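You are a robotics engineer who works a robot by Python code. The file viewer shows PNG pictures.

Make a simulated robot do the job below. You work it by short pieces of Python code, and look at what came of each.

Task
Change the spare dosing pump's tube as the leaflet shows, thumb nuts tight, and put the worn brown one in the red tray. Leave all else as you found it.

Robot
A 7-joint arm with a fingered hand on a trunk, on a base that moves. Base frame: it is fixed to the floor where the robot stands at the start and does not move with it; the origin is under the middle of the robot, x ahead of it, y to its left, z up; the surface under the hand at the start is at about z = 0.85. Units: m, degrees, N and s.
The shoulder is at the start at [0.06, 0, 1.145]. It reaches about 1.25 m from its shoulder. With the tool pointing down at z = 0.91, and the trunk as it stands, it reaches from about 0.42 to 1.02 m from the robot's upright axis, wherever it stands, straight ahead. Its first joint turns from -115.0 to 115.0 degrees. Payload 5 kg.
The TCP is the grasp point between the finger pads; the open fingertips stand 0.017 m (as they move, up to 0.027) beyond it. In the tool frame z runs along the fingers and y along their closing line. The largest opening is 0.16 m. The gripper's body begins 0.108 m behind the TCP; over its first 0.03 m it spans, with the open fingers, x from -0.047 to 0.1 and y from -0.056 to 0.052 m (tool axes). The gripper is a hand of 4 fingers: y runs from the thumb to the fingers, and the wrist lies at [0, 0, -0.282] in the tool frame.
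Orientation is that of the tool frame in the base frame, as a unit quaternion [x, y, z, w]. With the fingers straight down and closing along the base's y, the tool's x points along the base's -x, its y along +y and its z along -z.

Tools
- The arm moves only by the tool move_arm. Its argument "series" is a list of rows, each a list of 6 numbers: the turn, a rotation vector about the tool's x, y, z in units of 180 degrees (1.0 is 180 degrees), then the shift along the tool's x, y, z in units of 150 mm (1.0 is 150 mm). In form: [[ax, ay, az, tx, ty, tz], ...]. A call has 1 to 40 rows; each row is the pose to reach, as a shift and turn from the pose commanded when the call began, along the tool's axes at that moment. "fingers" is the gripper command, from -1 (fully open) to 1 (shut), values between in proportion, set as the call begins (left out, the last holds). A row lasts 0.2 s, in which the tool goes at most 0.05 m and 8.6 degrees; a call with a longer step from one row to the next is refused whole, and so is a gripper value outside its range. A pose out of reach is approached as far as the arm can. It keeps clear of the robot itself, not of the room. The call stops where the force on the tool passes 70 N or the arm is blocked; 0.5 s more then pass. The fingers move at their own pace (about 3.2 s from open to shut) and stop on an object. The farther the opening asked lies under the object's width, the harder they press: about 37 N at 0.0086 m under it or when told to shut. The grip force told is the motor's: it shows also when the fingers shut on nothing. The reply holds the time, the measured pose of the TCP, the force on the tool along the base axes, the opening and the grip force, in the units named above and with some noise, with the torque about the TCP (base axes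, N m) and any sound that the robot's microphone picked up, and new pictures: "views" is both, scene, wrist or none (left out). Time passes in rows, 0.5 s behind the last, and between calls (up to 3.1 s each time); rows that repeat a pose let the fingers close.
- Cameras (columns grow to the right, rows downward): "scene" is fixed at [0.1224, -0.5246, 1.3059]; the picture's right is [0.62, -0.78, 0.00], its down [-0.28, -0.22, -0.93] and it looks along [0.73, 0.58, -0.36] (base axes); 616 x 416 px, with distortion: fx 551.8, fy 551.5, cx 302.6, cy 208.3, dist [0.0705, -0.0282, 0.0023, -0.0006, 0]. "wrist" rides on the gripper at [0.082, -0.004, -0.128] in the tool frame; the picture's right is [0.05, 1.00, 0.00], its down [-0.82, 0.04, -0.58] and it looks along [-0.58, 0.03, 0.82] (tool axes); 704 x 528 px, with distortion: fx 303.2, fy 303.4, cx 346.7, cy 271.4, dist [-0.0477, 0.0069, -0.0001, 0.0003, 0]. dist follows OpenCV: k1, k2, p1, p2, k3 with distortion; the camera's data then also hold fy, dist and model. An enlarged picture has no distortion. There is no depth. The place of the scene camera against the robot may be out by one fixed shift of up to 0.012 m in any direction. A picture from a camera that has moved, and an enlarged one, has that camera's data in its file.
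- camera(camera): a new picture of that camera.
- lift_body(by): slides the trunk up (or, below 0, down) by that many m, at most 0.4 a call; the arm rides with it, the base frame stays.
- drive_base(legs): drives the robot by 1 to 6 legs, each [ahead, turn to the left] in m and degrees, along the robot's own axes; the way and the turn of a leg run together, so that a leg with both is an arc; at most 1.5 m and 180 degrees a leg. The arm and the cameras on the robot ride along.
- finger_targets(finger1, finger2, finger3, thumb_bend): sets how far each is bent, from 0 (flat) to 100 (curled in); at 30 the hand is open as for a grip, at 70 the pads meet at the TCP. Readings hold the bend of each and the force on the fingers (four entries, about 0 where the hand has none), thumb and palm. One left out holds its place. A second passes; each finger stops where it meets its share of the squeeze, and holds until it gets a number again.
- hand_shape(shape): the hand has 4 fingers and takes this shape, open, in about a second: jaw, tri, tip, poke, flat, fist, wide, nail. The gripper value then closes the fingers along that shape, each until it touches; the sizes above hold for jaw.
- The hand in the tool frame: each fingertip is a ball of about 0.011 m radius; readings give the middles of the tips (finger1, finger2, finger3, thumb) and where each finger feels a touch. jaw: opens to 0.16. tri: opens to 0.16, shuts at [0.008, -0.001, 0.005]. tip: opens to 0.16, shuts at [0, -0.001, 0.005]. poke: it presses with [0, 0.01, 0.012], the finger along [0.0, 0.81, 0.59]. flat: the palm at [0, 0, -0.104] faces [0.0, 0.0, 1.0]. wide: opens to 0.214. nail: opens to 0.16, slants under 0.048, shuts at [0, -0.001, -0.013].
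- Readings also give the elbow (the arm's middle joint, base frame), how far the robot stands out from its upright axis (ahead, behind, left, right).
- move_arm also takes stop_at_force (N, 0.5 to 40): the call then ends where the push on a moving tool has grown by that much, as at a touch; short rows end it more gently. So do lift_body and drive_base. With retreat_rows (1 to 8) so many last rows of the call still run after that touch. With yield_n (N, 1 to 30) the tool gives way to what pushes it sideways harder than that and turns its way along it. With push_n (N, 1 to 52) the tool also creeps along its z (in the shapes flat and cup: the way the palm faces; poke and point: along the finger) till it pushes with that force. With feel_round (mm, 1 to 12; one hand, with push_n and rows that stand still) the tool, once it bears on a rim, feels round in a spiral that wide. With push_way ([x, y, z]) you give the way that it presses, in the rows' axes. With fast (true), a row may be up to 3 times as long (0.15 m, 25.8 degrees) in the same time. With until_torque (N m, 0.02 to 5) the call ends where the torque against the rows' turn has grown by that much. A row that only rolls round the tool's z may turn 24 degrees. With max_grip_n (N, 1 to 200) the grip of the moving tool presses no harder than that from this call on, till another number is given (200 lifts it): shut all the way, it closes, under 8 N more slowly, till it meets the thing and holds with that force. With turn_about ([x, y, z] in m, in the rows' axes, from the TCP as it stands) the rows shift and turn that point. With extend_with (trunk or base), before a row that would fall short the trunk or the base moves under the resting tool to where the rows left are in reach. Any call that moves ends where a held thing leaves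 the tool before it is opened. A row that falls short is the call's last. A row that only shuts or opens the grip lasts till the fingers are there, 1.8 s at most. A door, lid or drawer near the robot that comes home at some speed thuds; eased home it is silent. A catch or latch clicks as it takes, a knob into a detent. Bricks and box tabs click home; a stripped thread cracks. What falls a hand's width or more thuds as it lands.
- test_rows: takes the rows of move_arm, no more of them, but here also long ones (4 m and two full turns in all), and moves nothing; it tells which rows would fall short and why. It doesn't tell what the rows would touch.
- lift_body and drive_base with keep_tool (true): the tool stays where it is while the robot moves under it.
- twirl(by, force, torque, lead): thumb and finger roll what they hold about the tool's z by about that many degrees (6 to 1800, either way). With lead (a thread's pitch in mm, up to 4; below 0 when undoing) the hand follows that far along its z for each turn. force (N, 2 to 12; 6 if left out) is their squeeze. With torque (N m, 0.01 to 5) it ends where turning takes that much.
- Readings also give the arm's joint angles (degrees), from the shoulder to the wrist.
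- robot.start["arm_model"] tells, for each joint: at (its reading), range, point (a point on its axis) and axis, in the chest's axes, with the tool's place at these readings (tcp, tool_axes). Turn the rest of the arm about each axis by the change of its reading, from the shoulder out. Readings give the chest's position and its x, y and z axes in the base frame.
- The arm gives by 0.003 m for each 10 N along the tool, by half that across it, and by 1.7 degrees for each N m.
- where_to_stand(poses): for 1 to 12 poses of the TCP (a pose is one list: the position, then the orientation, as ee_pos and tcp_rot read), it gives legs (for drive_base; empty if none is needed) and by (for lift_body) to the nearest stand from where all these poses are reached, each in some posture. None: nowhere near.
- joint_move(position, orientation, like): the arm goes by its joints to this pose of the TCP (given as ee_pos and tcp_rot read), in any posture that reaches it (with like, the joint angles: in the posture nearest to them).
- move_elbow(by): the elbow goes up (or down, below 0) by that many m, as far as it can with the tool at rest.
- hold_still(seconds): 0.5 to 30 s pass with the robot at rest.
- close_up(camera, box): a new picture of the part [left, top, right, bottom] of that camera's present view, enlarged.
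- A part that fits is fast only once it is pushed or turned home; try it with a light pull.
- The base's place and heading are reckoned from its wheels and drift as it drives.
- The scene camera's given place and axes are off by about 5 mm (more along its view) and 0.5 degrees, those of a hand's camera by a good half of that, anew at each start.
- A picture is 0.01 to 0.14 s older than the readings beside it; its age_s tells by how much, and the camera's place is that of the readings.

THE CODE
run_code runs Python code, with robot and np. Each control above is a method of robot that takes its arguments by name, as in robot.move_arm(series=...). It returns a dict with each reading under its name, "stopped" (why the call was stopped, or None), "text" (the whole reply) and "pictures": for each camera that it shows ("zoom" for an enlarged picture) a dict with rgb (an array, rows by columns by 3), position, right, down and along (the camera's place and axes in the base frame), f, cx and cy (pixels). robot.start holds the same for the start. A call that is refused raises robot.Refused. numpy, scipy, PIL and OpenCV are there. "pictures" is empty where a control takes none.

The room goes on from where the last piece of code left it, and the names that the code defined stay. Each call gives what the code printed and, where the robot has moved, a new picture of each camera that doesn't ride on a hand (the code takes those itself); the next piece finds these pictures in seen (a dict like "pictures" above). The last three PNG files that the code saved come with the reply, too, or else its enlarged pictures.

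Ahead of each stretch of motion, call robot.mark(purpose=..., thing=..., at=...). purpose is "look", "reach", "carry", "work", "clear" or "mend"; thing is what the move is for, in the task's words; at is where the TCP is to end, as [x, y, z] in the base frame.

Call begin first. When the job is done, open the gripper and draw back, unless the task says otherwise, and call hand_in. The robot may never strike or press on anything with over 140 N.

Request:
begin()

```text
The code runs in /workdir/runs/start0.
time_s: 0.0
ee_pos: [0.6161, 0.1725, 1.0486]
tcp_rot: [-0.001, 1.0, 0.0, 0.0]
contact_force: [-1.0, 0.0, 0.8]
moment: [-0.04, -0.02, 0.0]
width: 0.16
grip_force: 0.0
shape: jaw
bend: [30.0, 30.0, 30.0, 30.0]
finger forces: [0.0, 0.1, 0.1, 0.0, 0.0, 0.1]
fingertips: [[0.0302, 0.0906, 0.0073], [0.0002, 0.0901, 0.0076], [-0.0299, 0.0904, 0.0064], [-0.0002, -0.0917, 0.0043]]
joint angles: [7.3, 21.6, 29.8, 111.9, -13.8, 50.0, -60.3]
elbow: [0.2808, -0.0074, 1.5955]
trunk travel left (down, up): [-0.5, 0.49]
robot x, y, heading: [0.002, -0.0027, 0.1]
stands out: [0.683, 0.31, 0.35, 0.35]
chest position: [-0.0004, -0.0001, 1.1447]
chest axes: [[1.0, 0.0, -0.0001], [0.0, 1.0, -0.0001], [0.0001, 0.0001, 1.0]]
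at 0 s; pictures: scene
```

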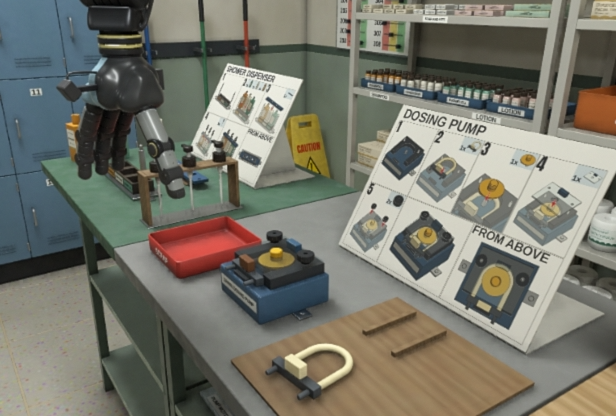

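```python
from PIL import Image
import cv2
def save(p,name):
    Image.fromarray(p['rgb']).save(name)
print(robot.start.keys())
print(robot.start['arm_model'])
r=robot.close_up(camera='scene',box=[335,95,616,365]); p=r['pictures']['zoom']; print(p['rgb'].shape, {k:v for k,v in p.items() if k!='rgb'}); save(p,'leaf.png')
r=robot.close_up(camera='scene',box=[205,215,345,335]); save(r['pictures']['zoom'],'pump.png')
r=robot.camera(camera='wrist'); save(r['pictures']['wrist'],'w.png'); print({k:v for k,v in r['pictures']['wrist'].items() if k!='rgb'})
```

```text
dict_keys(['stopped', 'text', 'time_s', 'ee_pos', 'tcp_rot', 'contact_force', 'moment', 'width', 'grip_force', 'shape', 'bend', 'finger forces', 'fingertips', 'joint angles', 'elbow', 'trunk travel left (down, up)', 'robot x, y, heading', 'stands out', 'chest position', 'chest axes', 'pictures', 'arm_model'])
{'at': [7.33, 21.63, 29.79, 111.88, -13.84, 49.95, -60.3], 'range': [[-112.0, 112.0], [-18.0, 155.0], [-147.0, 147.0], [2.0, 147.0], [-164.0, 164.0], [-115.0, 115.0], [-172.0, 172.0]], 'point': [[0.0599, -0.0001, -0.0999], [0.0599, -0.0001, 0.0001], [0.1147, -0.0072, 0.1393], [0.2797, -0.0068, 0.4503], [0.4063, 0.0535, 0.3876], [0.6147, 0.1724, 0.186], [0.6147, 0.1724, 0.116]], 'axis': [[0.0001, 0.0001, -1.0], [0.1276, 0.9918, 0.0001], [0.3656, -0.0471, 0.9296], [-0.3474, 0.9196, 0.1833], [0.665, 0.3794, -0.6433], [-0.4955, 0.8686, 0.0001], [0.0001, 0.0002, -1.0]], 'slides': [False, False, False, False, False, False, False], 'tcp': [0.6148, 0.1724, -0.0957], 'tool_axes': [[-1.0, 0.0, -0.0001], [0.0, 1.0, 0.0002], [0.0001, 0.0002, -1.0]]}
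(417, 616, 3) {'position': array([ 0.1224, -0.5246,  1.3059]), 'right': array([ 0.6204, -0.7843,  0.    ]), 'down': array([-0.2806, -0.222 , -0.9338]), 'along': array([ 0.7324,  0.5793, -0.3578]), 'f': 856.2, 'cx': 137.2, 'cy': 175.6, 'age_s': 0.046}
{'position': array([0.5331, 0.1697, 1.1782]), 'right': array([-0.0497,  0.9988, -0.0028]), 'down': array([0.8161, 0.0423, 0.5764]), 'along': array([ 0.5758,  0.0265, -0.8172]), 'f': 303.2, 'cx': 346.7, 'cy': 271.4, 'fy': 303.4, 'dist': array([-0.0477,  0.0069, -0.0001,  0.0003,  0.    ]), 'model': 'radial', 'age_s': 0.056}
at 0 s; pictures: leaf.png, pump.png, w.png
```

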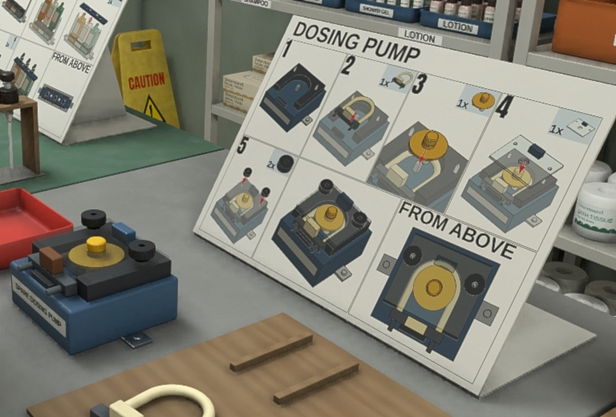

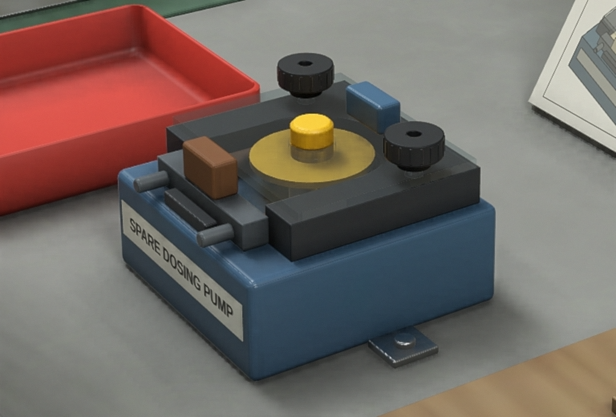

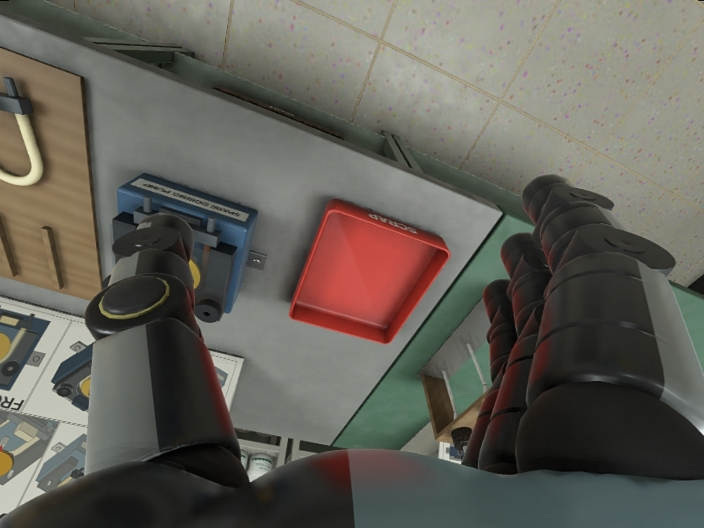

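```python
def zoom(cam,box,name=None,scale=1):
    r=robot.close_up(camera=cam,box=box); p=r['pictures']['zoom']
    if name:
        im=Image.fromarray(p['rgb'])
        if scale!=1: im=im.resize((int(im.width*scale),int(im.height*scale)),Image.LANCZOS)
        im.save(name)
    return p
zoom('scene',[370,115,500,205],'a.png',1.6)
zoom('scene',[450,135,595,250],'b.png',1.6)
zoom('scene',[340,190,470,290],'c.png',1.6)
```

```text
at 0 s; pictures: a.png, b.png, c.png
```

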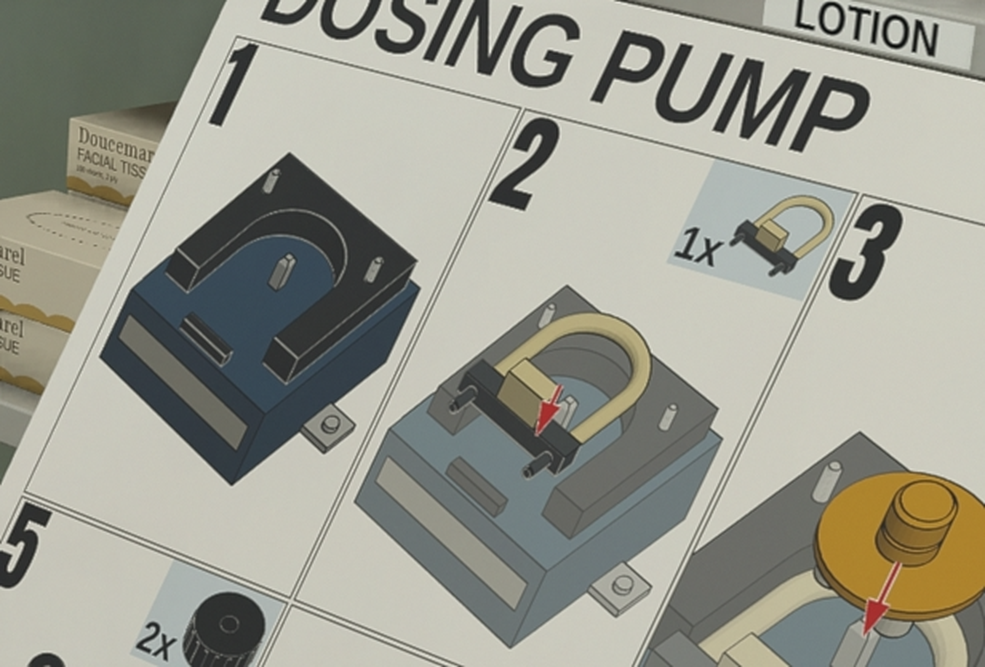

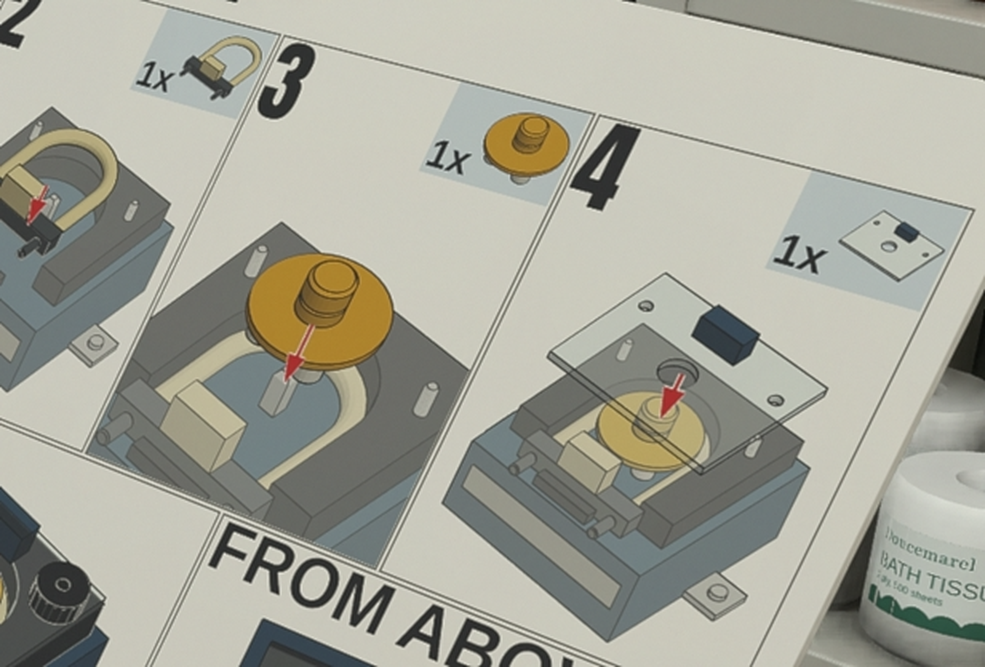

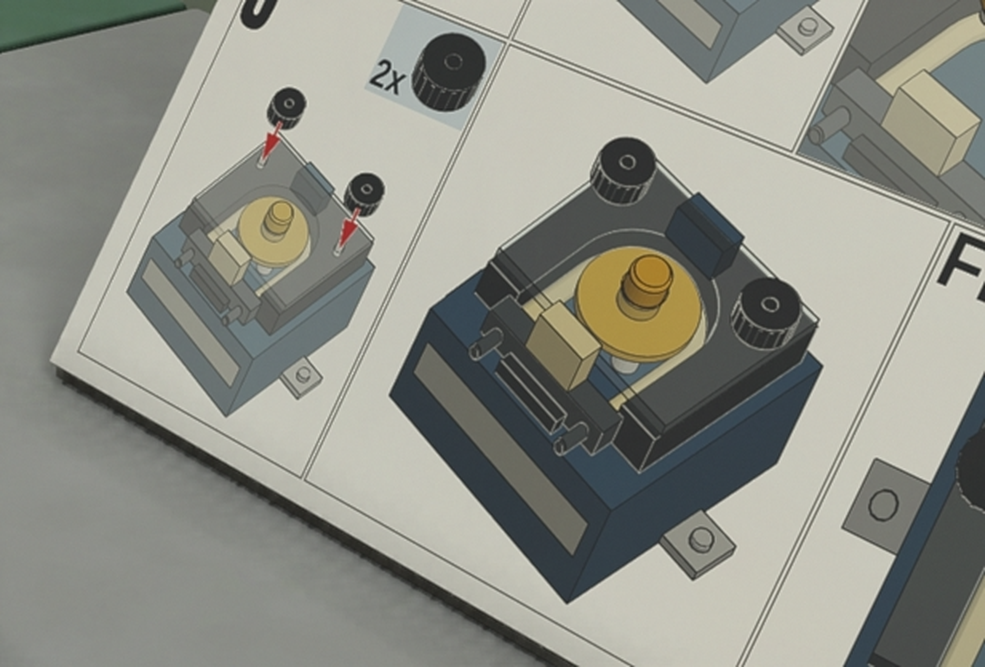

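```python
zoom('scene',[430,225,570,345],'a.png',1.6)
zoom('scene',[255,330,375,410],'b.png',1.6)
zoom('scene',[230,225,330,300],'c.png',1.6)
```

```text
at 0 s; pictures: a.png, b.png, c.png
```

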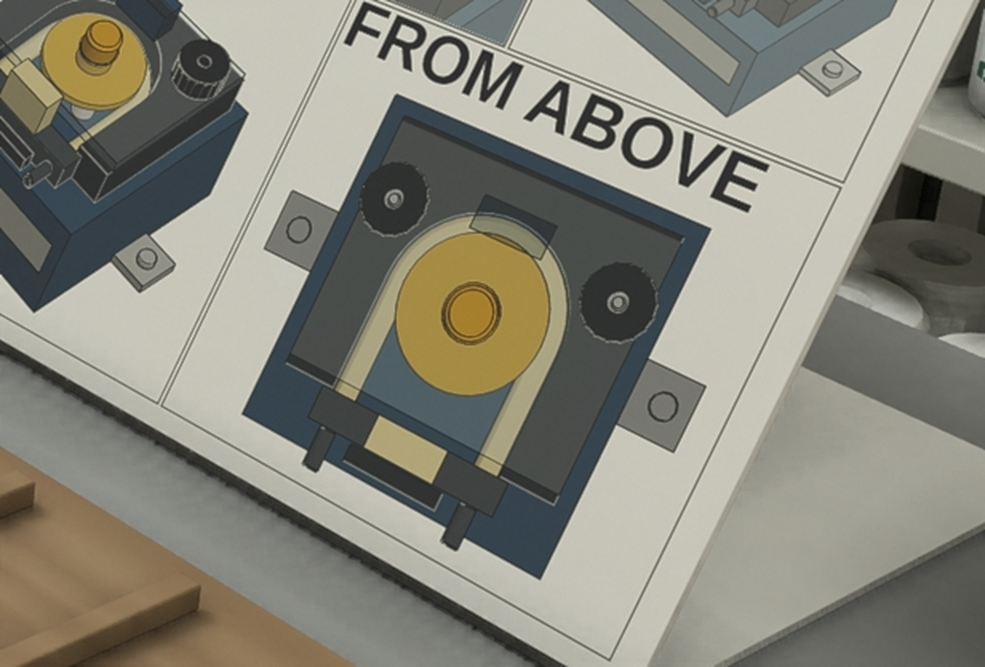

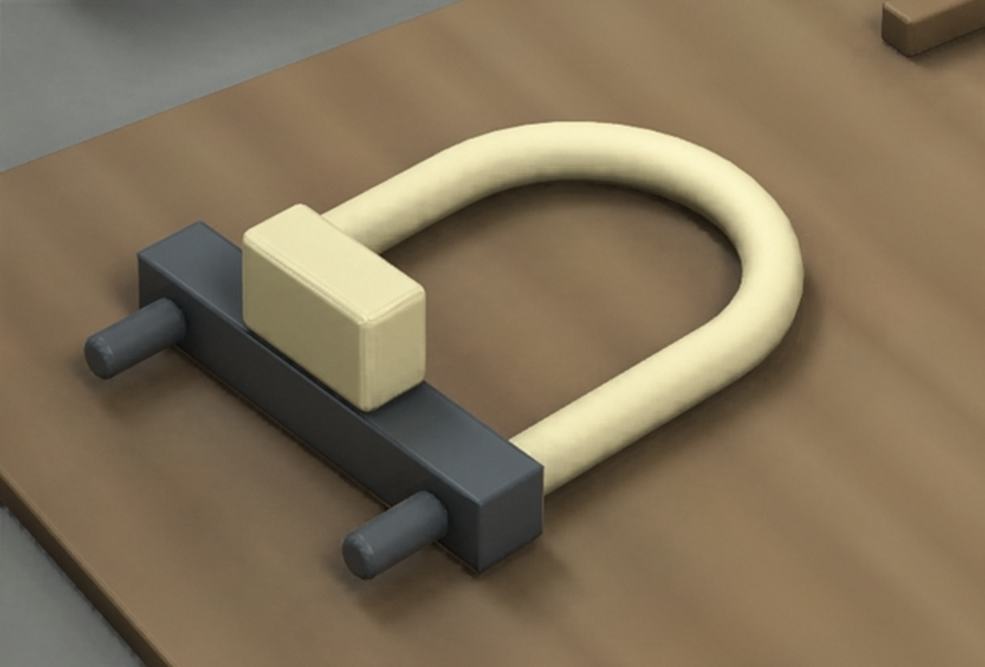

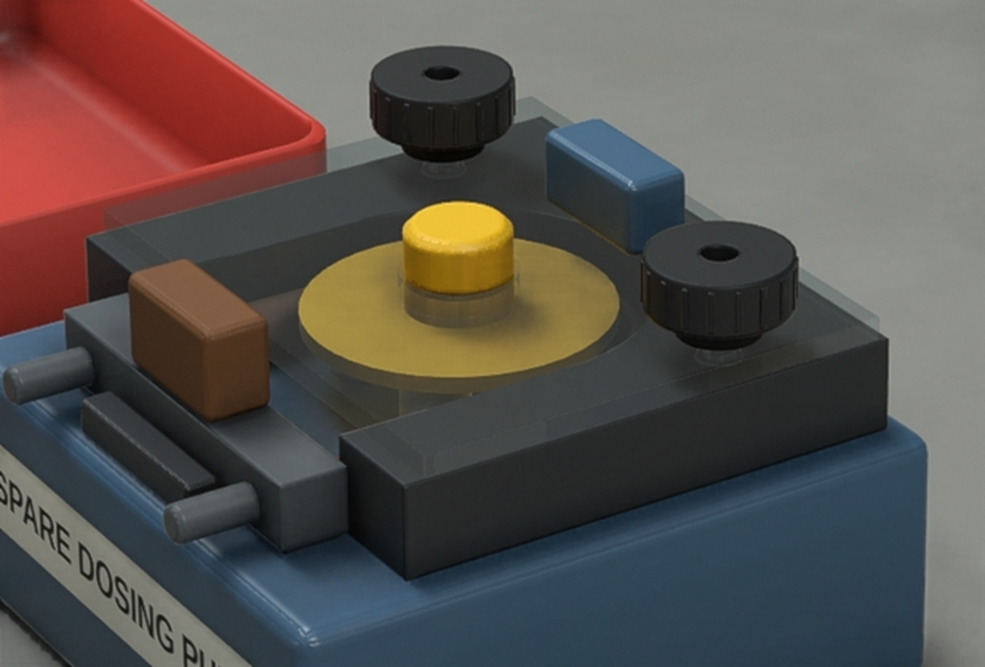

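```python
W0a=zoom('wrist',[95,160,285,335],'a.png',1.4)
W0b=zoom('wrist',[0,40,180,300],'b.png',1.4)
S0b=zoom('scene',[220,285,545,416],'c.png',1.6)
for p in (W0a,W0b,S0b): print(p['rgb'].shape,{k:v for k,v in p.items() if k!='rgb'})
```

```text
(525, 704, 3) {'position': array([0.5331, 0.1697, 1.1782]), 'right': array([-0.0497,  0.9988, -0.0028]), 'down': array([0.8161, 0.0423, 0.5764]), 'along': array([ 0.5758,  0.0265, -0.8172]), 'f': 877.0, 'cx': 819.6, 'cy': 334.5, 'age_s': 0.056}
(525, 704, 3) {'position': array([0.5331, 0.1697, 1.1782]), 'right': array([-0.0497,  0.9988, -0.0028]), 'down': array([0.8161, 0.0423, 0.5764]), 'along': array([ 0.5758,  0.0265, -0.8172]), 'f': 569.5, 'cx': 738.6, 'cy': 467.8, 'age_s': 0.056}
(417, 616, 3) {'position': array([ 0.1224, -0.5246,  1.3059]), 'right': array([ 0.6204, -0.7843,  0.    ]), 'down': array([-0.2806, -0.222 , -0.9338]), 'along': array([ 0.7324,  0.5793, -0.3578]), 'f': 1057.2, 'cx': 157.5, 'cy': 16.7, 'age_s': 0.046}
at 0 s; pictures: a.png, b.png, c.png
```

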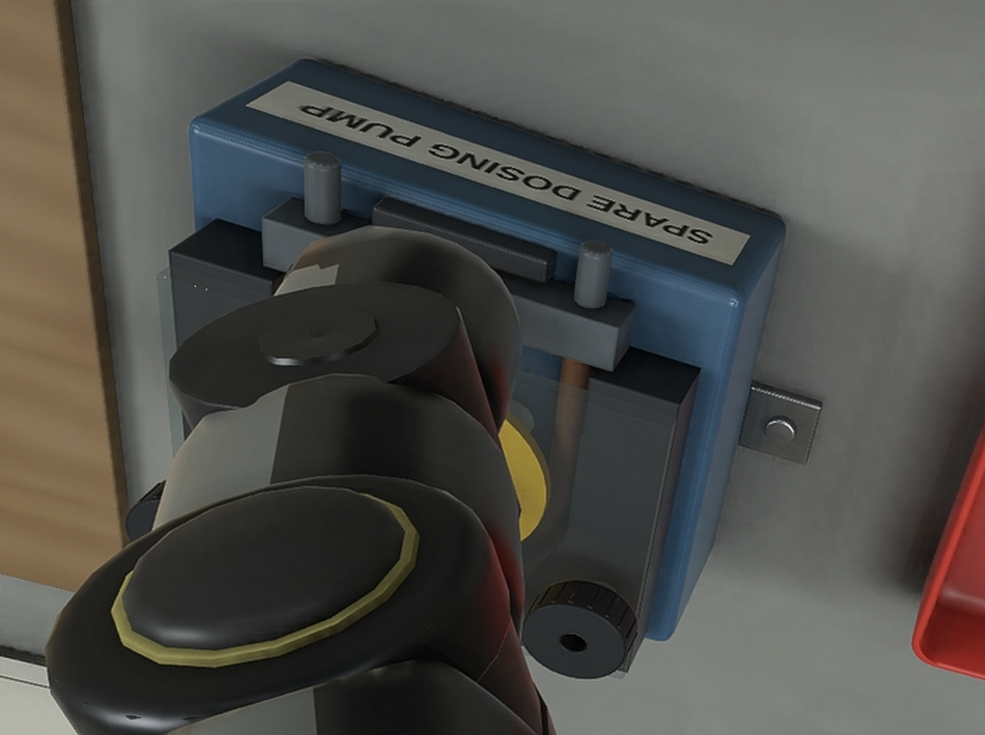

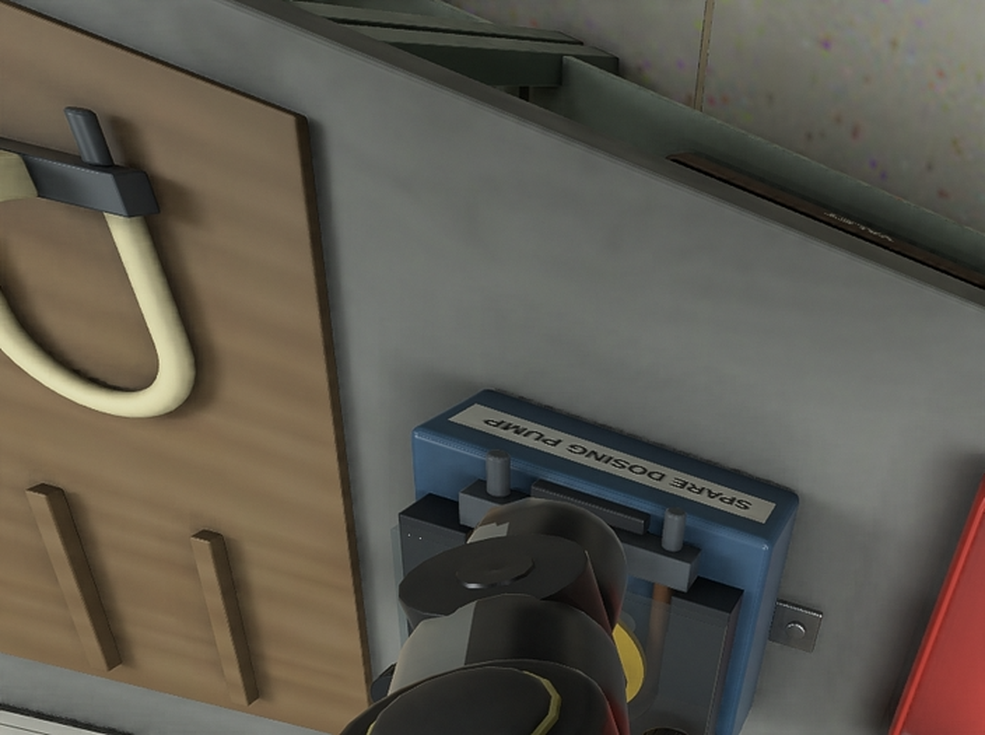

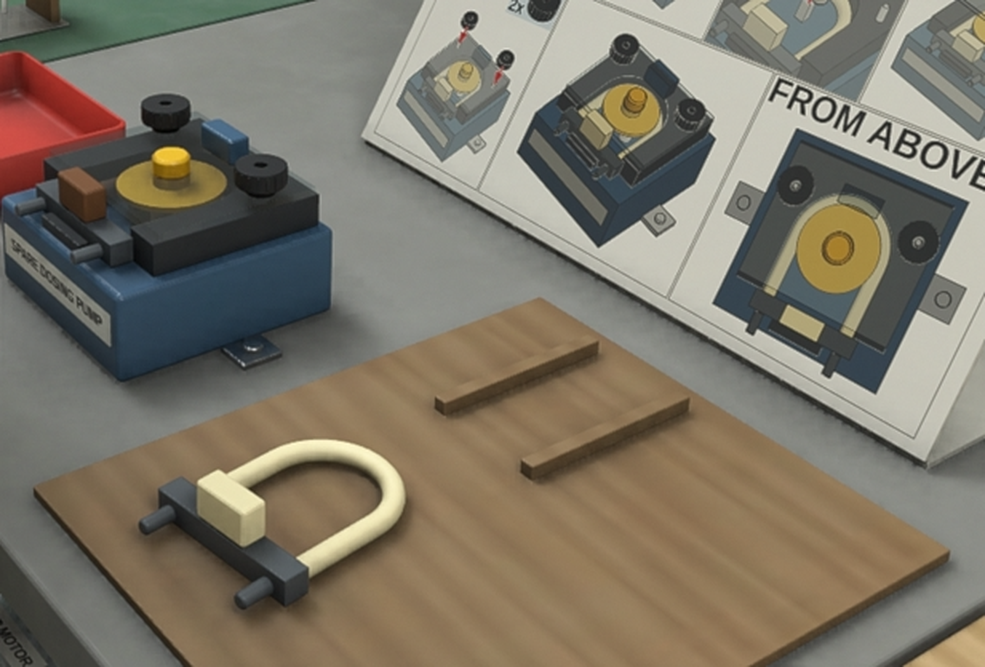

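```python
from scipy.spatial.transform import Rotation as Rot
def ray(p,u,v,s=1):
    u=(u+0.5)/s-0.5; v=(v+0.5)/s-0.5
    x=(u-p['cx'])/p['f']; y=(v-p['cy'])/p.get('fy',p['f'])
    if 'dist' in p and p['dist'] is not None:
        K=np.array([[p['f'],0,p['cx']],[0,p.get('fy',p['f']),p['cy']],[0,0,1]])
        x,y=cv2.undistortPoints(np.array([[[u,v]]],float),K,np.array(p['dist']))[0,0]
    d=np.array(p['along'])+x*np.array(p['right'])+y*np.array(p['down'])
    return np.array(p['position']),d/np.linalg.norm(d)
def onz(p,u,v,z,s=1):
    o,d=ray(p,u,v,s); return o+d*(z-o[2])/d[2]
def tri(*rays):
    A=np.zeros((3,3)); b=np.zeros(3)
    for o,d in rays:
        M=np.eye(3)-np.outer(d,d); A+=M; b+=M@o
    X=np.linalg.solve(A,b)
    return X,[float(np.linalg.norm((np.eye(3)-np.outer(d,d))@(X-o))) for o,d in rays]
def proj(p,X,s=1):
    v=np.array(X)-p['position']; z=v@p['along']; x=v@p['right']/z; y=v@p['down']/z
    if 'dist' in p and p['dist'] is not None:
        k1,k2,p1,p2,k3=p['dist']; r2=x*x+y*y; f=1+k1*r2+k2*r2*r2
        x,y=x*f+2*p1*x*y+p2*(r2+2*x*x), y*f+p1*(r2+2*y*y)+2*p2*x*y
    return np.array([(p['cx']+p['f']*x+.5)*s-.5,(p['cy']+p.get('fy',p['f'])*y+.5)*s-.5])
np.set_printoptions(precision=4,suppress=True)
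S0p=zoom('scene',[230,225,330,300])
S0t=zoom('scene',[255,330,375,410])
pairs={'nutL top':((441,73),(573,642)),
'housing FL top':((87,236),(699,368)),
'housing FR top':((407,486),(169,252)),
'bar FL top':((65,312),(628,325)),
'bar FR top':((280,487),(263,232)),
'spigotL tip':((12,385),(596,247)),
'spigotR tip':((176,524),(322,159)),
}
for k,(a,b) in pairs.items():
    print(k,*tri(ray(S0p,*a,1.6),ray(W0a,*b,1.4)))
pairs={'board corner':((34,489),(298,116)),
'rail1 near':((441,402),(205,538)),'rail2 near':((527,464),(39,489)),'rail1 far':((594,342),(243,703)),'rail2 far':((685,400),(105,669))}
for k,(a,b) in pairs.items():
    print(k,*tri(ray(S0b,*a,1.6),ray(W0b,*b,1.4)))
```

```text
nutL top [0.7559 0.0333 0.9428] [0.004544962985369485, 0.0045449629853695234]
housing FL top [0.6916 0.0669 0.9191] [0.00021019448985601036, 0.00021019448985613978]
housing FR top [ 0.6599 -0.0435  0.9221] [0.00476583615971341, 0.004765836159713439]
bar FL top [0.677  0.0535 0.9168] [0.00419109787146553, 0.004191097871465283]
bar FR top [ 0.654  -0.0221  0.9184] [0.006365537549841292, 0.006365537549841075]
spigotL tip [0.6589 0.0479 0.9116] [0.004766176369285494, 0.004766176369285416]
spigotR tip [ 0.6406 -0.0093  0.9112] [0.00463342270235459, 0.004633422702354629]
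board corner [ 0.5478 -0.0724  0.8587] [0.004485980058700933, 0.004485980058700967]
rail1 near [ 0.7045 -0.179   0.8664] [0.00432334234077255, 0.004323342340772645]
rail2 near [ 0.685  -0.2351  0.8674] [0.0037241923637759216, 0.0037241923637759662]
rail1 far [ 0.7964 -0.2093  0.8666] [0.004774105893014897, 0.004774105893014733]
rail2 far [ 0.7788 -0.2658  0.8656] [0.005049590709858801, 0.0050495907098586515]
at 0 s; pictures: 014_zoom.png, 015_zoom.png
```

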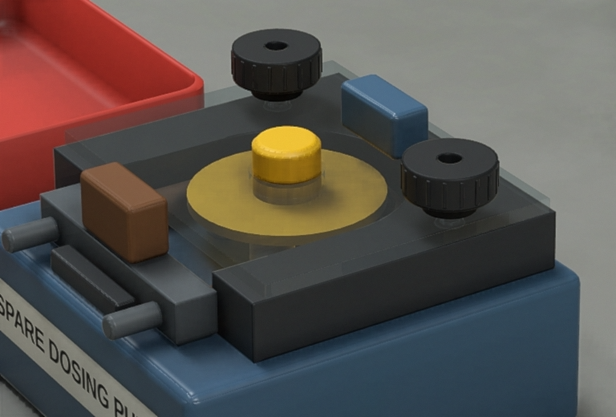

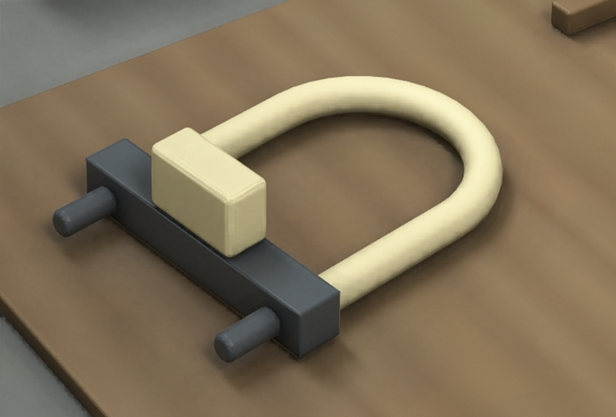

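```python
s=1.6
zt=0.920
H={k:onz(S0p,*v,zt,s) for k,v in dict(FL=(87,236),FR=(407,486),BR=(888,339),BL=(541,117),iFR=(340,435)).items()}
print(H)
for a,b in (('FR','BR'),('FL','BL'),('FR','FL'),('BR','BL')):
    d=H[b]-H[a]; print(a,b,np.linalg.norm(d),np.degrees(np.arctan2(d[1],d[0])))
d=H['BR']-H['FR']+H['BL']-H['FL']; yaw=np.arctan2(d[1],d[0]); 
U=np.array([np.cos(yaw),np.sin(yaw),0]); V=np.array([-np.sin(yaw),np.cos(yaw),0]); Z=np.array([0,0,1.])
O=(H['FL']+H['FR'])/2
def loc(X): d=X-O; return np.array([d@U,d@V,d[2]])*1000
def onplane(p,u,v,P,n,s=1):
    o,d=ray(p,u,v,s); return o+d*((P-o)@n)/(d@n)
print('housing bottom',loc(onplane(S0p,407,579,H['FR'],V,s)))
print('knob top',loc(onplane(S0p,458,224,O,V,s)))
print('disc top centre',loc(onplane(S0p,459,305,O,V,s)))
kz=onplane(S0p,458,224,O,V,s)[2]
for z in (0.940,0.942,0.944,0.946):
    print(z,'nuts',loc(onz(S0p,441,73,z,s)),loc(onz(S0p,719,253,z,s)))
for z in (0.934,0.936,0.938,0.940):
    print(z,'handle',[loc(onz(S0p,*q,z,s)) for q in ((545,132),(598,117),(686,168),(633,186))])
    print(z,'tab',[loc(onz(S0p,*q,z,s)) for q in ((127,273),(182,256),(268,319),(213,338))])
for z in (0.922,0.923,0.924,0.925):
    print(z,'cover',[loc(onz(S0p,*q,z,s)) for q in ((105,207),(530,96),(880,317),(425,455))])
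print('nut dia',(798-640)/s/S0p['f']*((O+U*.08-V*.045-S0p['position'])@S0p['along']), 'knob',(514-402)/s/S0p['f']*((O+U*.05-S0p['position'])@S0p['along']),'disc',(620-299)/s/S0p['f']*((O+U*.05-S0p['position'])@S0p['along']))
print('leaflet', onz(S0b,362,142,0.85,s), onz(S0b,927,466,0.85,s))
print('board',[onz(S0b,*q,0.858,s) for q in ((34,489),(541,297),(950,552))])
```

```text
{'FL': array([0.6905, 0.0656, 0.92  ]), 'FR': array([ 0.6552, -0.0432,  0.92  ]), 'BR': array([ 0.7473, -0.0734,  0.92  ]), 'BL': array([0.7824, 0.0349, 0.92  ]), 'iFR': array([ 0.6616, -0.0225,  0.92  ])}
FR BR 0.09695079960206658 -18.139139317859293
FL BL 0.09691291649245362 -18.45121412975244
FR FL 0.11436799076813658 72.0231291554207
BR BL 0.11384025539408393 72.04367156472422
housing bottom [ -0.0958 -57.1831 -17.1798]
knob top [44.3929  0.     13.3574]
disc top centre [44.2842  0.     -2.495 ]
0.94 nuts [68.2284 45.933  20.    ] [ 68.6787 -46.706   20.    ]
0.942 nuts [65.9182 41.9567 22.    ] [ 66.366  -50.1759  22.    ]
0.944 nuts [63.608  37.9803 24.    ] [ 64.0533 -53.6459  24.    ]
0.946 nuts [61.2977 34.004  26.    ] [ 61.7406 -57.1158  26.    ]
0.934 handle [array([77.2947, 23.9737, 14.    ]), array([89.0445, 24.3272, 14.    ]), array([90.2521, -3.5221, 14.    ]), array([78.0733, -4.7556, 14.    ])]
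0.934 tab [array([-14.1264,  13.2641,  14.    ]), array([-3.0323, 14.0454, 14.    ]), array([ -2.3807, -15.7615,  14.    ]), array([-13.5384, -16.9693,  14.    ])]
0.936 handle [array([74.973 , 20.1796, 16.    ]), array([86.6596, 20.5312, 16.    ]), array([87.8607, -7.1683, 16.    ]), array([75.7474, -8.3952, 16.    ])]
0.936 tab [array([-15.9565,   9.5276,  16.    ]), array([-4.922 , 10.3047, 16.    ]), array([ -4.2739, -19.3419,  16.    ]), array([-15.3716, -20.5432,  16.    ])]
0.938 handle [array([72.6512, 16.3855, 18.    ]), array([84.2747, 16.7352, 18.    ]), array([ 85.4693, -10.8145,  18.    ]), array([ 73.4214, -12.0347,  18.    ])]
0.938 tab [array([-17.7866,   5.7912,  18.    ]), array([-6.8118,  6.564 , 18.    ]), array([ -6.1672, -22.9223,  18.    ]), array([-17.2049, -24.1171,  18.    ])]
0.94 handle [array([70.3295, 12.5915, 20.    ]), array([81.8898, 12.9393, 20.    ]), array([ 83.0779, -14.4607,  20.    ]), array([ 71.0955, -15.6743,  20.    ])]
0.94 tab [array([-19.6167,   2.0547,  20.    ]), array([-8.7015,  2.8233, 20.    ]), array([ -8.0604, -26.5027,  20.    ]), array([-19.0381, -27.691 ,  20.    ])]
0.922 cover [array([ 6.2081, 62.636 ,  2.    ]), array([97.7041, 62.7107,  2.    ]), array([ 98.7194, -52.4247,   2.    ]), array([  6.3631, -52.7897,   2.    ])]
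0.923 cover [array([ 5.2687, 60.6975,  3.    ]), array([96.5263, 60.7721,  3.    ]), array([ 97.539 , -54.0634,   3.    ]), array([  5.4233, -54.4275,   3.    ])]
0.924 cover [array([ 4.3293, 58.7591,  4.    ]), array([95.3486, 58.8335,  4.    ]), array([ 96.3586, -55.7022,   4.    ]), array([  4.4835, -56.0652,   4.    ])]
0.925 cover [array([ 3.3899, 56.8206,  5.    ]), array([94.1709, 56.8948,  5.    ]), array([ 95.1782, -57.3409,   5.    ]), array([  3.5436, -57.703 ,   5.    ])]
nut dia 0.027522543370514897 knob 0.019957591395765317 disc 0.05719988248250595
leaflet [0.9379 0.0309 0.85  ] [ 0.8114 -0.3659  0.85  ]
board [array([ 0.5432, -0.0715,  0.858 ]), array([ 0.8236, -0.1623,  0.858 ]), array([ 0.7457, -0.3953,  0.858 ])]
at 0 s; pictures: none, as the robot has not moved
```

```python
YAW=np.degrees(yaw)
last=robot.start
def Rdown(ydeg):
    a=np.radians(ydeg); y=np.array([np.cos(a),np.sin(a),0]); z=np.array([0,0,-1.]); 
    return Rot.from_matrix(np.c_[np.cross(y,z),y,z])
def pose(r=None):
    r=r or last
    return np.array(r['ee_pos'],float),Rot.from_quat(r['tcp_rot'])
def yawof(R):
    y=R.as_matrix()[:,1]; return np.degrees(np.arctan2(y[1],y[0]))
def fv(w): return float(np.clip(1-w/0.08,-1,1))
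def rep(r):
    global last
    last=r
    p,R=pose(r); z=R.as_matrix()[:,2]
    print('t',r['time_s'],'pos',p,'yaw %.2f'%yawof(R),'tilt',np.degrees(z[:2]).round(2),'F',r['contact_force'],'M',r['moment'],'w',r['width'],'grip',r['grip_force'],'stop',r['stopped'])
    extra=[l for l in r['text'].split('\n') if not any(l.startswith(k) for k in ('time_s','ee_pos','tcp_rot','contact_force','moment','width','grip_force','shape','bend','finger forces','fingertips','joint angles','elbow','trunk','robot x','stands out','chest'))]
    if extra: print('   ',' | '.join(extra))
    return r
def mkrows(wps,R1=None,step=0.035,astep=7.5,blend=0.03,rspan=(0,1),hold=0):
    p0,R0=pose()
    pts=[p0]+[np.array(w,float) for w in wps]
    # polyline with rounded corners
    P=[pts[0]]
    for i in range(1,len(pts)-1):
        a,b,c=pts[i-1],pts[i],pts[i+1]
        la,lc=np.linalg.norm(b-a),np.linalg.norm(c-b)
        ra,rc=min(blend,la*0.5),min(blend,lc*0.5)
        A=b+(a-b)/max(la,1e-9)*ra; C=b+(c-b)/max(lc,1e-9)*rc
        for t in np.linspace(0,1,12): P.append((1-t)**2*A+2*t*(1-t)*b+t*t*C)
    P.append(pts[-1]); P=np.array(P)
    L=np.r_[0,np.cumsum(np.linalg.norm(np.diff(P,axis=0),axis=1))]
    rv=np.zeros(3) if R1 is None else (R0.inv()*R1).as_rotvec()
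    ang=np.degrees(np.linalg.norm(rv))
    for n in range(1,41):
        t=np.arange(n+1)/n
        k=0.25
        sfun=np.where(t<k,t*t/(2*k),np.where(t>1-k,1-k-(1-t)**2/(2*k),t-k/2))/(1-k)
        q=np.array([np.interp(sfun*L[-1],L,P[:,j]) for j in range(3)]).T
        a=np.clip((sfun-rspan[0])/(rspan[1]-rspan[0]),0,1)
        if np.max(np.linalg.norm(np.diff(q,axis=0),axis=1))<=step and np.max(np.diff(a))*ang<=astep: break
    rows=[list(map(float,np.r_[rv*a[i]/np.pi,R0.inv().apply(q[i]-p0)/0.15])) for i in range(1,n+1)]
    return rows+[rows[-1]]*hold
def go(wps,R1=None,w=None,step=0.035,astep=7.5,blend=0.03,rspan=(0,1),hold=0,**kw):
    rows=mkrows(wps,R1,step,astep,blend,rspan,hold)
    if w is not None: kw['fingers']=fv(w)
    kw.setdefault('views','none')
    return rep(robot.move_arm(series=rows,**kw))
def P(u,v,z): return O+U*u/1000+V*v/1000+Z*z/1000
nutL=P(68.5,46.3,20)
print(nutL)
robot.mark(purpose='reach',thing='left thumb nut',at=list(nutL+[0,0,0.001]))
rep(robot.hand_shape(shape='tip')); print(last['fingertips'])
r=go([[0.695,0.075,1.03]],Rdown(42),w=0.05)
print(last['fingertips'],last['joint angles'])
V1=robot.camera(camera='wrist')['pictures']['wrist']; save(V1,'w.png'); V1r=last
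```

```text
[0.7524 0.0337 0.94  ]
t 0.9 pos [0.6161 0.1725 1.0486] yaw 90.11 tilt [0. 0.] F [-0.2, 0.1, -0.8] M [0.0, -0.01, -0.01] w 0.16 grip 0.0 stop None
[[0.0294, 0.1244, -0.0141], [0.0002, 0.0901, 0.0076], [-0.03, 0.1234, -0.014], [-0.0003, -0.0927, 0.0041]]
t 3.2 pos [0.694  0.0747 1.0291] yaw 41.99 tilt [0.09 0.21] F [-0.4, -0.3, 0.4] M [0.03, -0.01, 0.0] w 0.0551 grip 0.1 stop None
    joints allow a turn about the tool's z of: [260.0, -190.0]
[[0.0302, 0.1228, -0.0127], [0.0003, 0.0349, 0.0057], [-0.0297, 0.1238, -0.0136], [0.0001, -0.043, 0.0037]] [6.2, 26.8, 16.4, 104.0, -9.2, 50.5, -27.5]
at 3 s; pictures: scene, w.png
```

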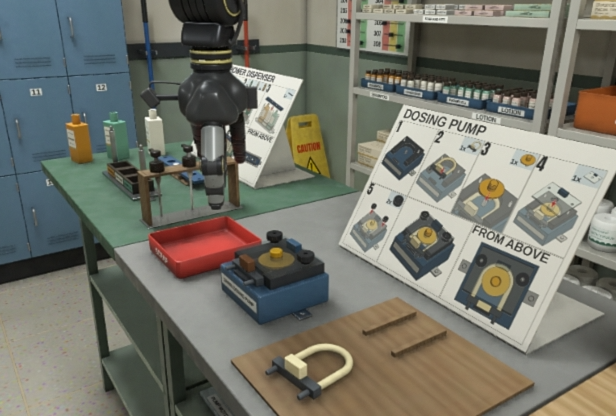

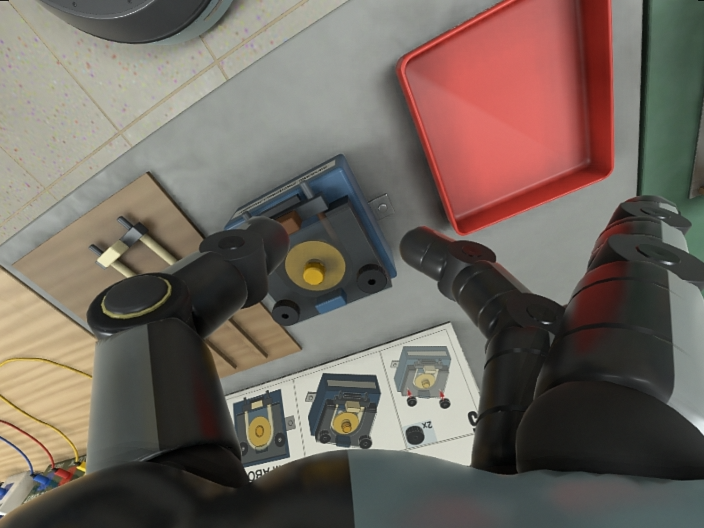

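```python
W1=zoom('wrist',[225,145,405,335],'a.png',1.5); W1r=last
W1t=zoom('wrist',[70,160,310,380],'b.png',1.5)
print({k:v for k,v in W1.items() if k!='rgb'})
S1h=zoom('scene',[170,130,270,220],'c.png',1.5)
```

```text
{'position': array([0.6365, 0.1329, 1.1582]), 'right': array([0.7086, 0.7056, 0.0016]), 'down': array([ 0.5772, -0.5809,  0.5739]), 'along': array([ 0.406 , -0.4057, -0.8189]), 'f': 826.5, 'cx': 440.4, 'cy': 349.7, 'age_s': 0.049}
at 3 s; pictures: a.png, b.png, c.png
```

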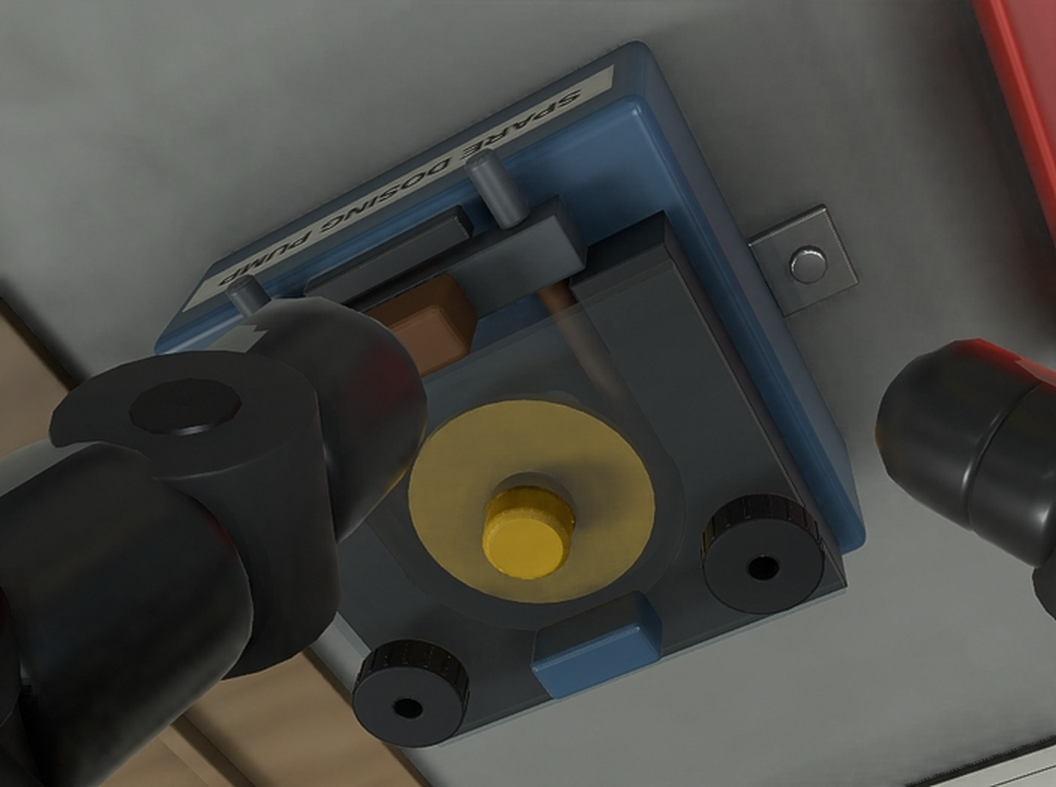

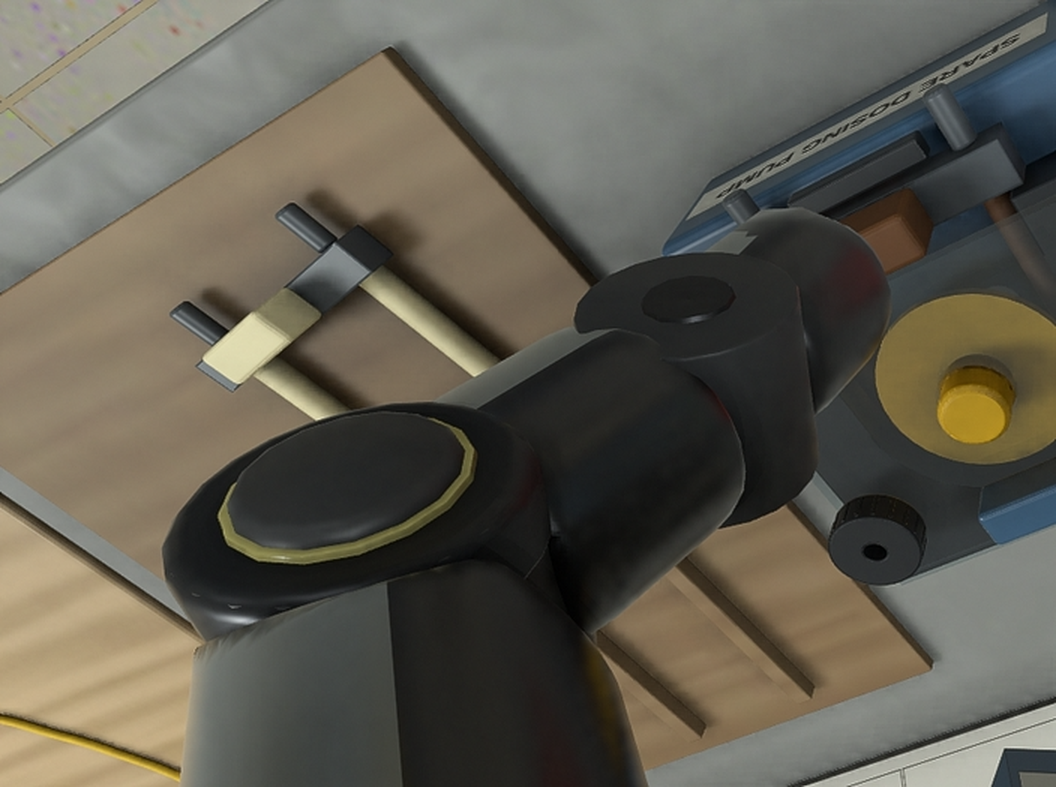

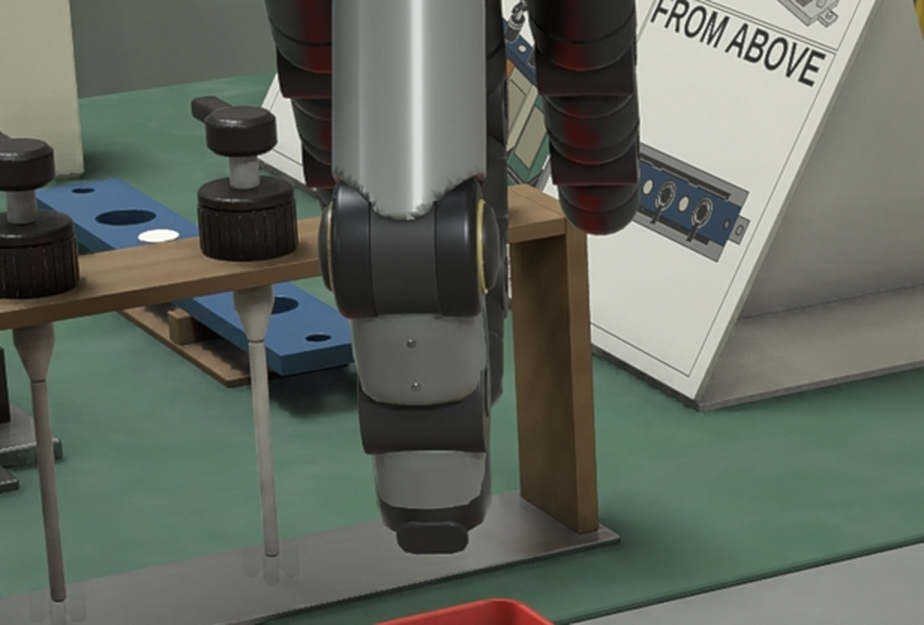

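```python
obs={ # name: list of (pic,u,v,scale)
'nutL':[(W0a,573,642,1.4),(W1,763,567,1.5),(S0p,441,73,1.6)],
'nutR':[(W1,407,708,1.5),(S0p,719,253,1.6)],
'hFL':[(W0a,699,368,1.4),(W1,665,211,1.5)],
'barFLt':[(W0a,614,371,1.4),(W1,571,235,1.5)],
'boltL':[(W0a,780,432,1.4),(W1,808,266,1.5)],
'board':[(W0b,298,116,1.4),(W1t,386,48,1.5),(S0b,34,489,1.6)],
}
for k,o in obs.items():
    ww=[q for q in o if q[0] is not S0p and q[0] is not S0b]
    if len(ww)>1: print(k,*tri(*[ray(*q) for q in ww]))
X=tri(*[ray(*q) for q in obs['nutL'][:2]])[0]
r=go([[X[0],X[1],0.985]],Rdown(YAW),w=0.042)
W2=zoom('wrist',[230,130,470,370],'a.png',1.5); W2r=last
print(last['fingertips'],last['width'])
S2=zoom('scene',[225,170,335,290],'c.png',1.5)
```

```text
nutL [0.7732 0.0262 0.9316] [0.0024689954856806522, 0.0024689954856807177]
hFL [0.7075 0.0599 0.8937] [0.0028570005808123237, 0.0028570005808122865]
barFLt [0.6892 0.0522 0.9264] [0.0025823001008044777, 0.0025823001008045765]
boltL [0.7568 0.0646 0.8504] [0.002696609516373195, 0.002696609516373246]
board [ 0.553  -0.0824  0.845 ] [0.0029553216567791644, 0.0029553216567792693]
t 5.8 pos [0.7725 0.0256 0.9857] yaw -18.64 tilt [-0.15 -0.39] F [0.6, -1.0, 0.6] M [0.01, -0.01, 0.01] w 0.042 grip 0.0 stop None
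    joints allow a turn about the tool's z of: [190.0, -230.0]
[[0.0302, 0.1228, -0.0127], [0.0, 0.031, 0.0063], [-0.0297, 0.1238, -0.0136], [-0.0004, -0.0342, 0.0042]] 0.042
at 6 s; pictures: scene, a.png, c.png
```

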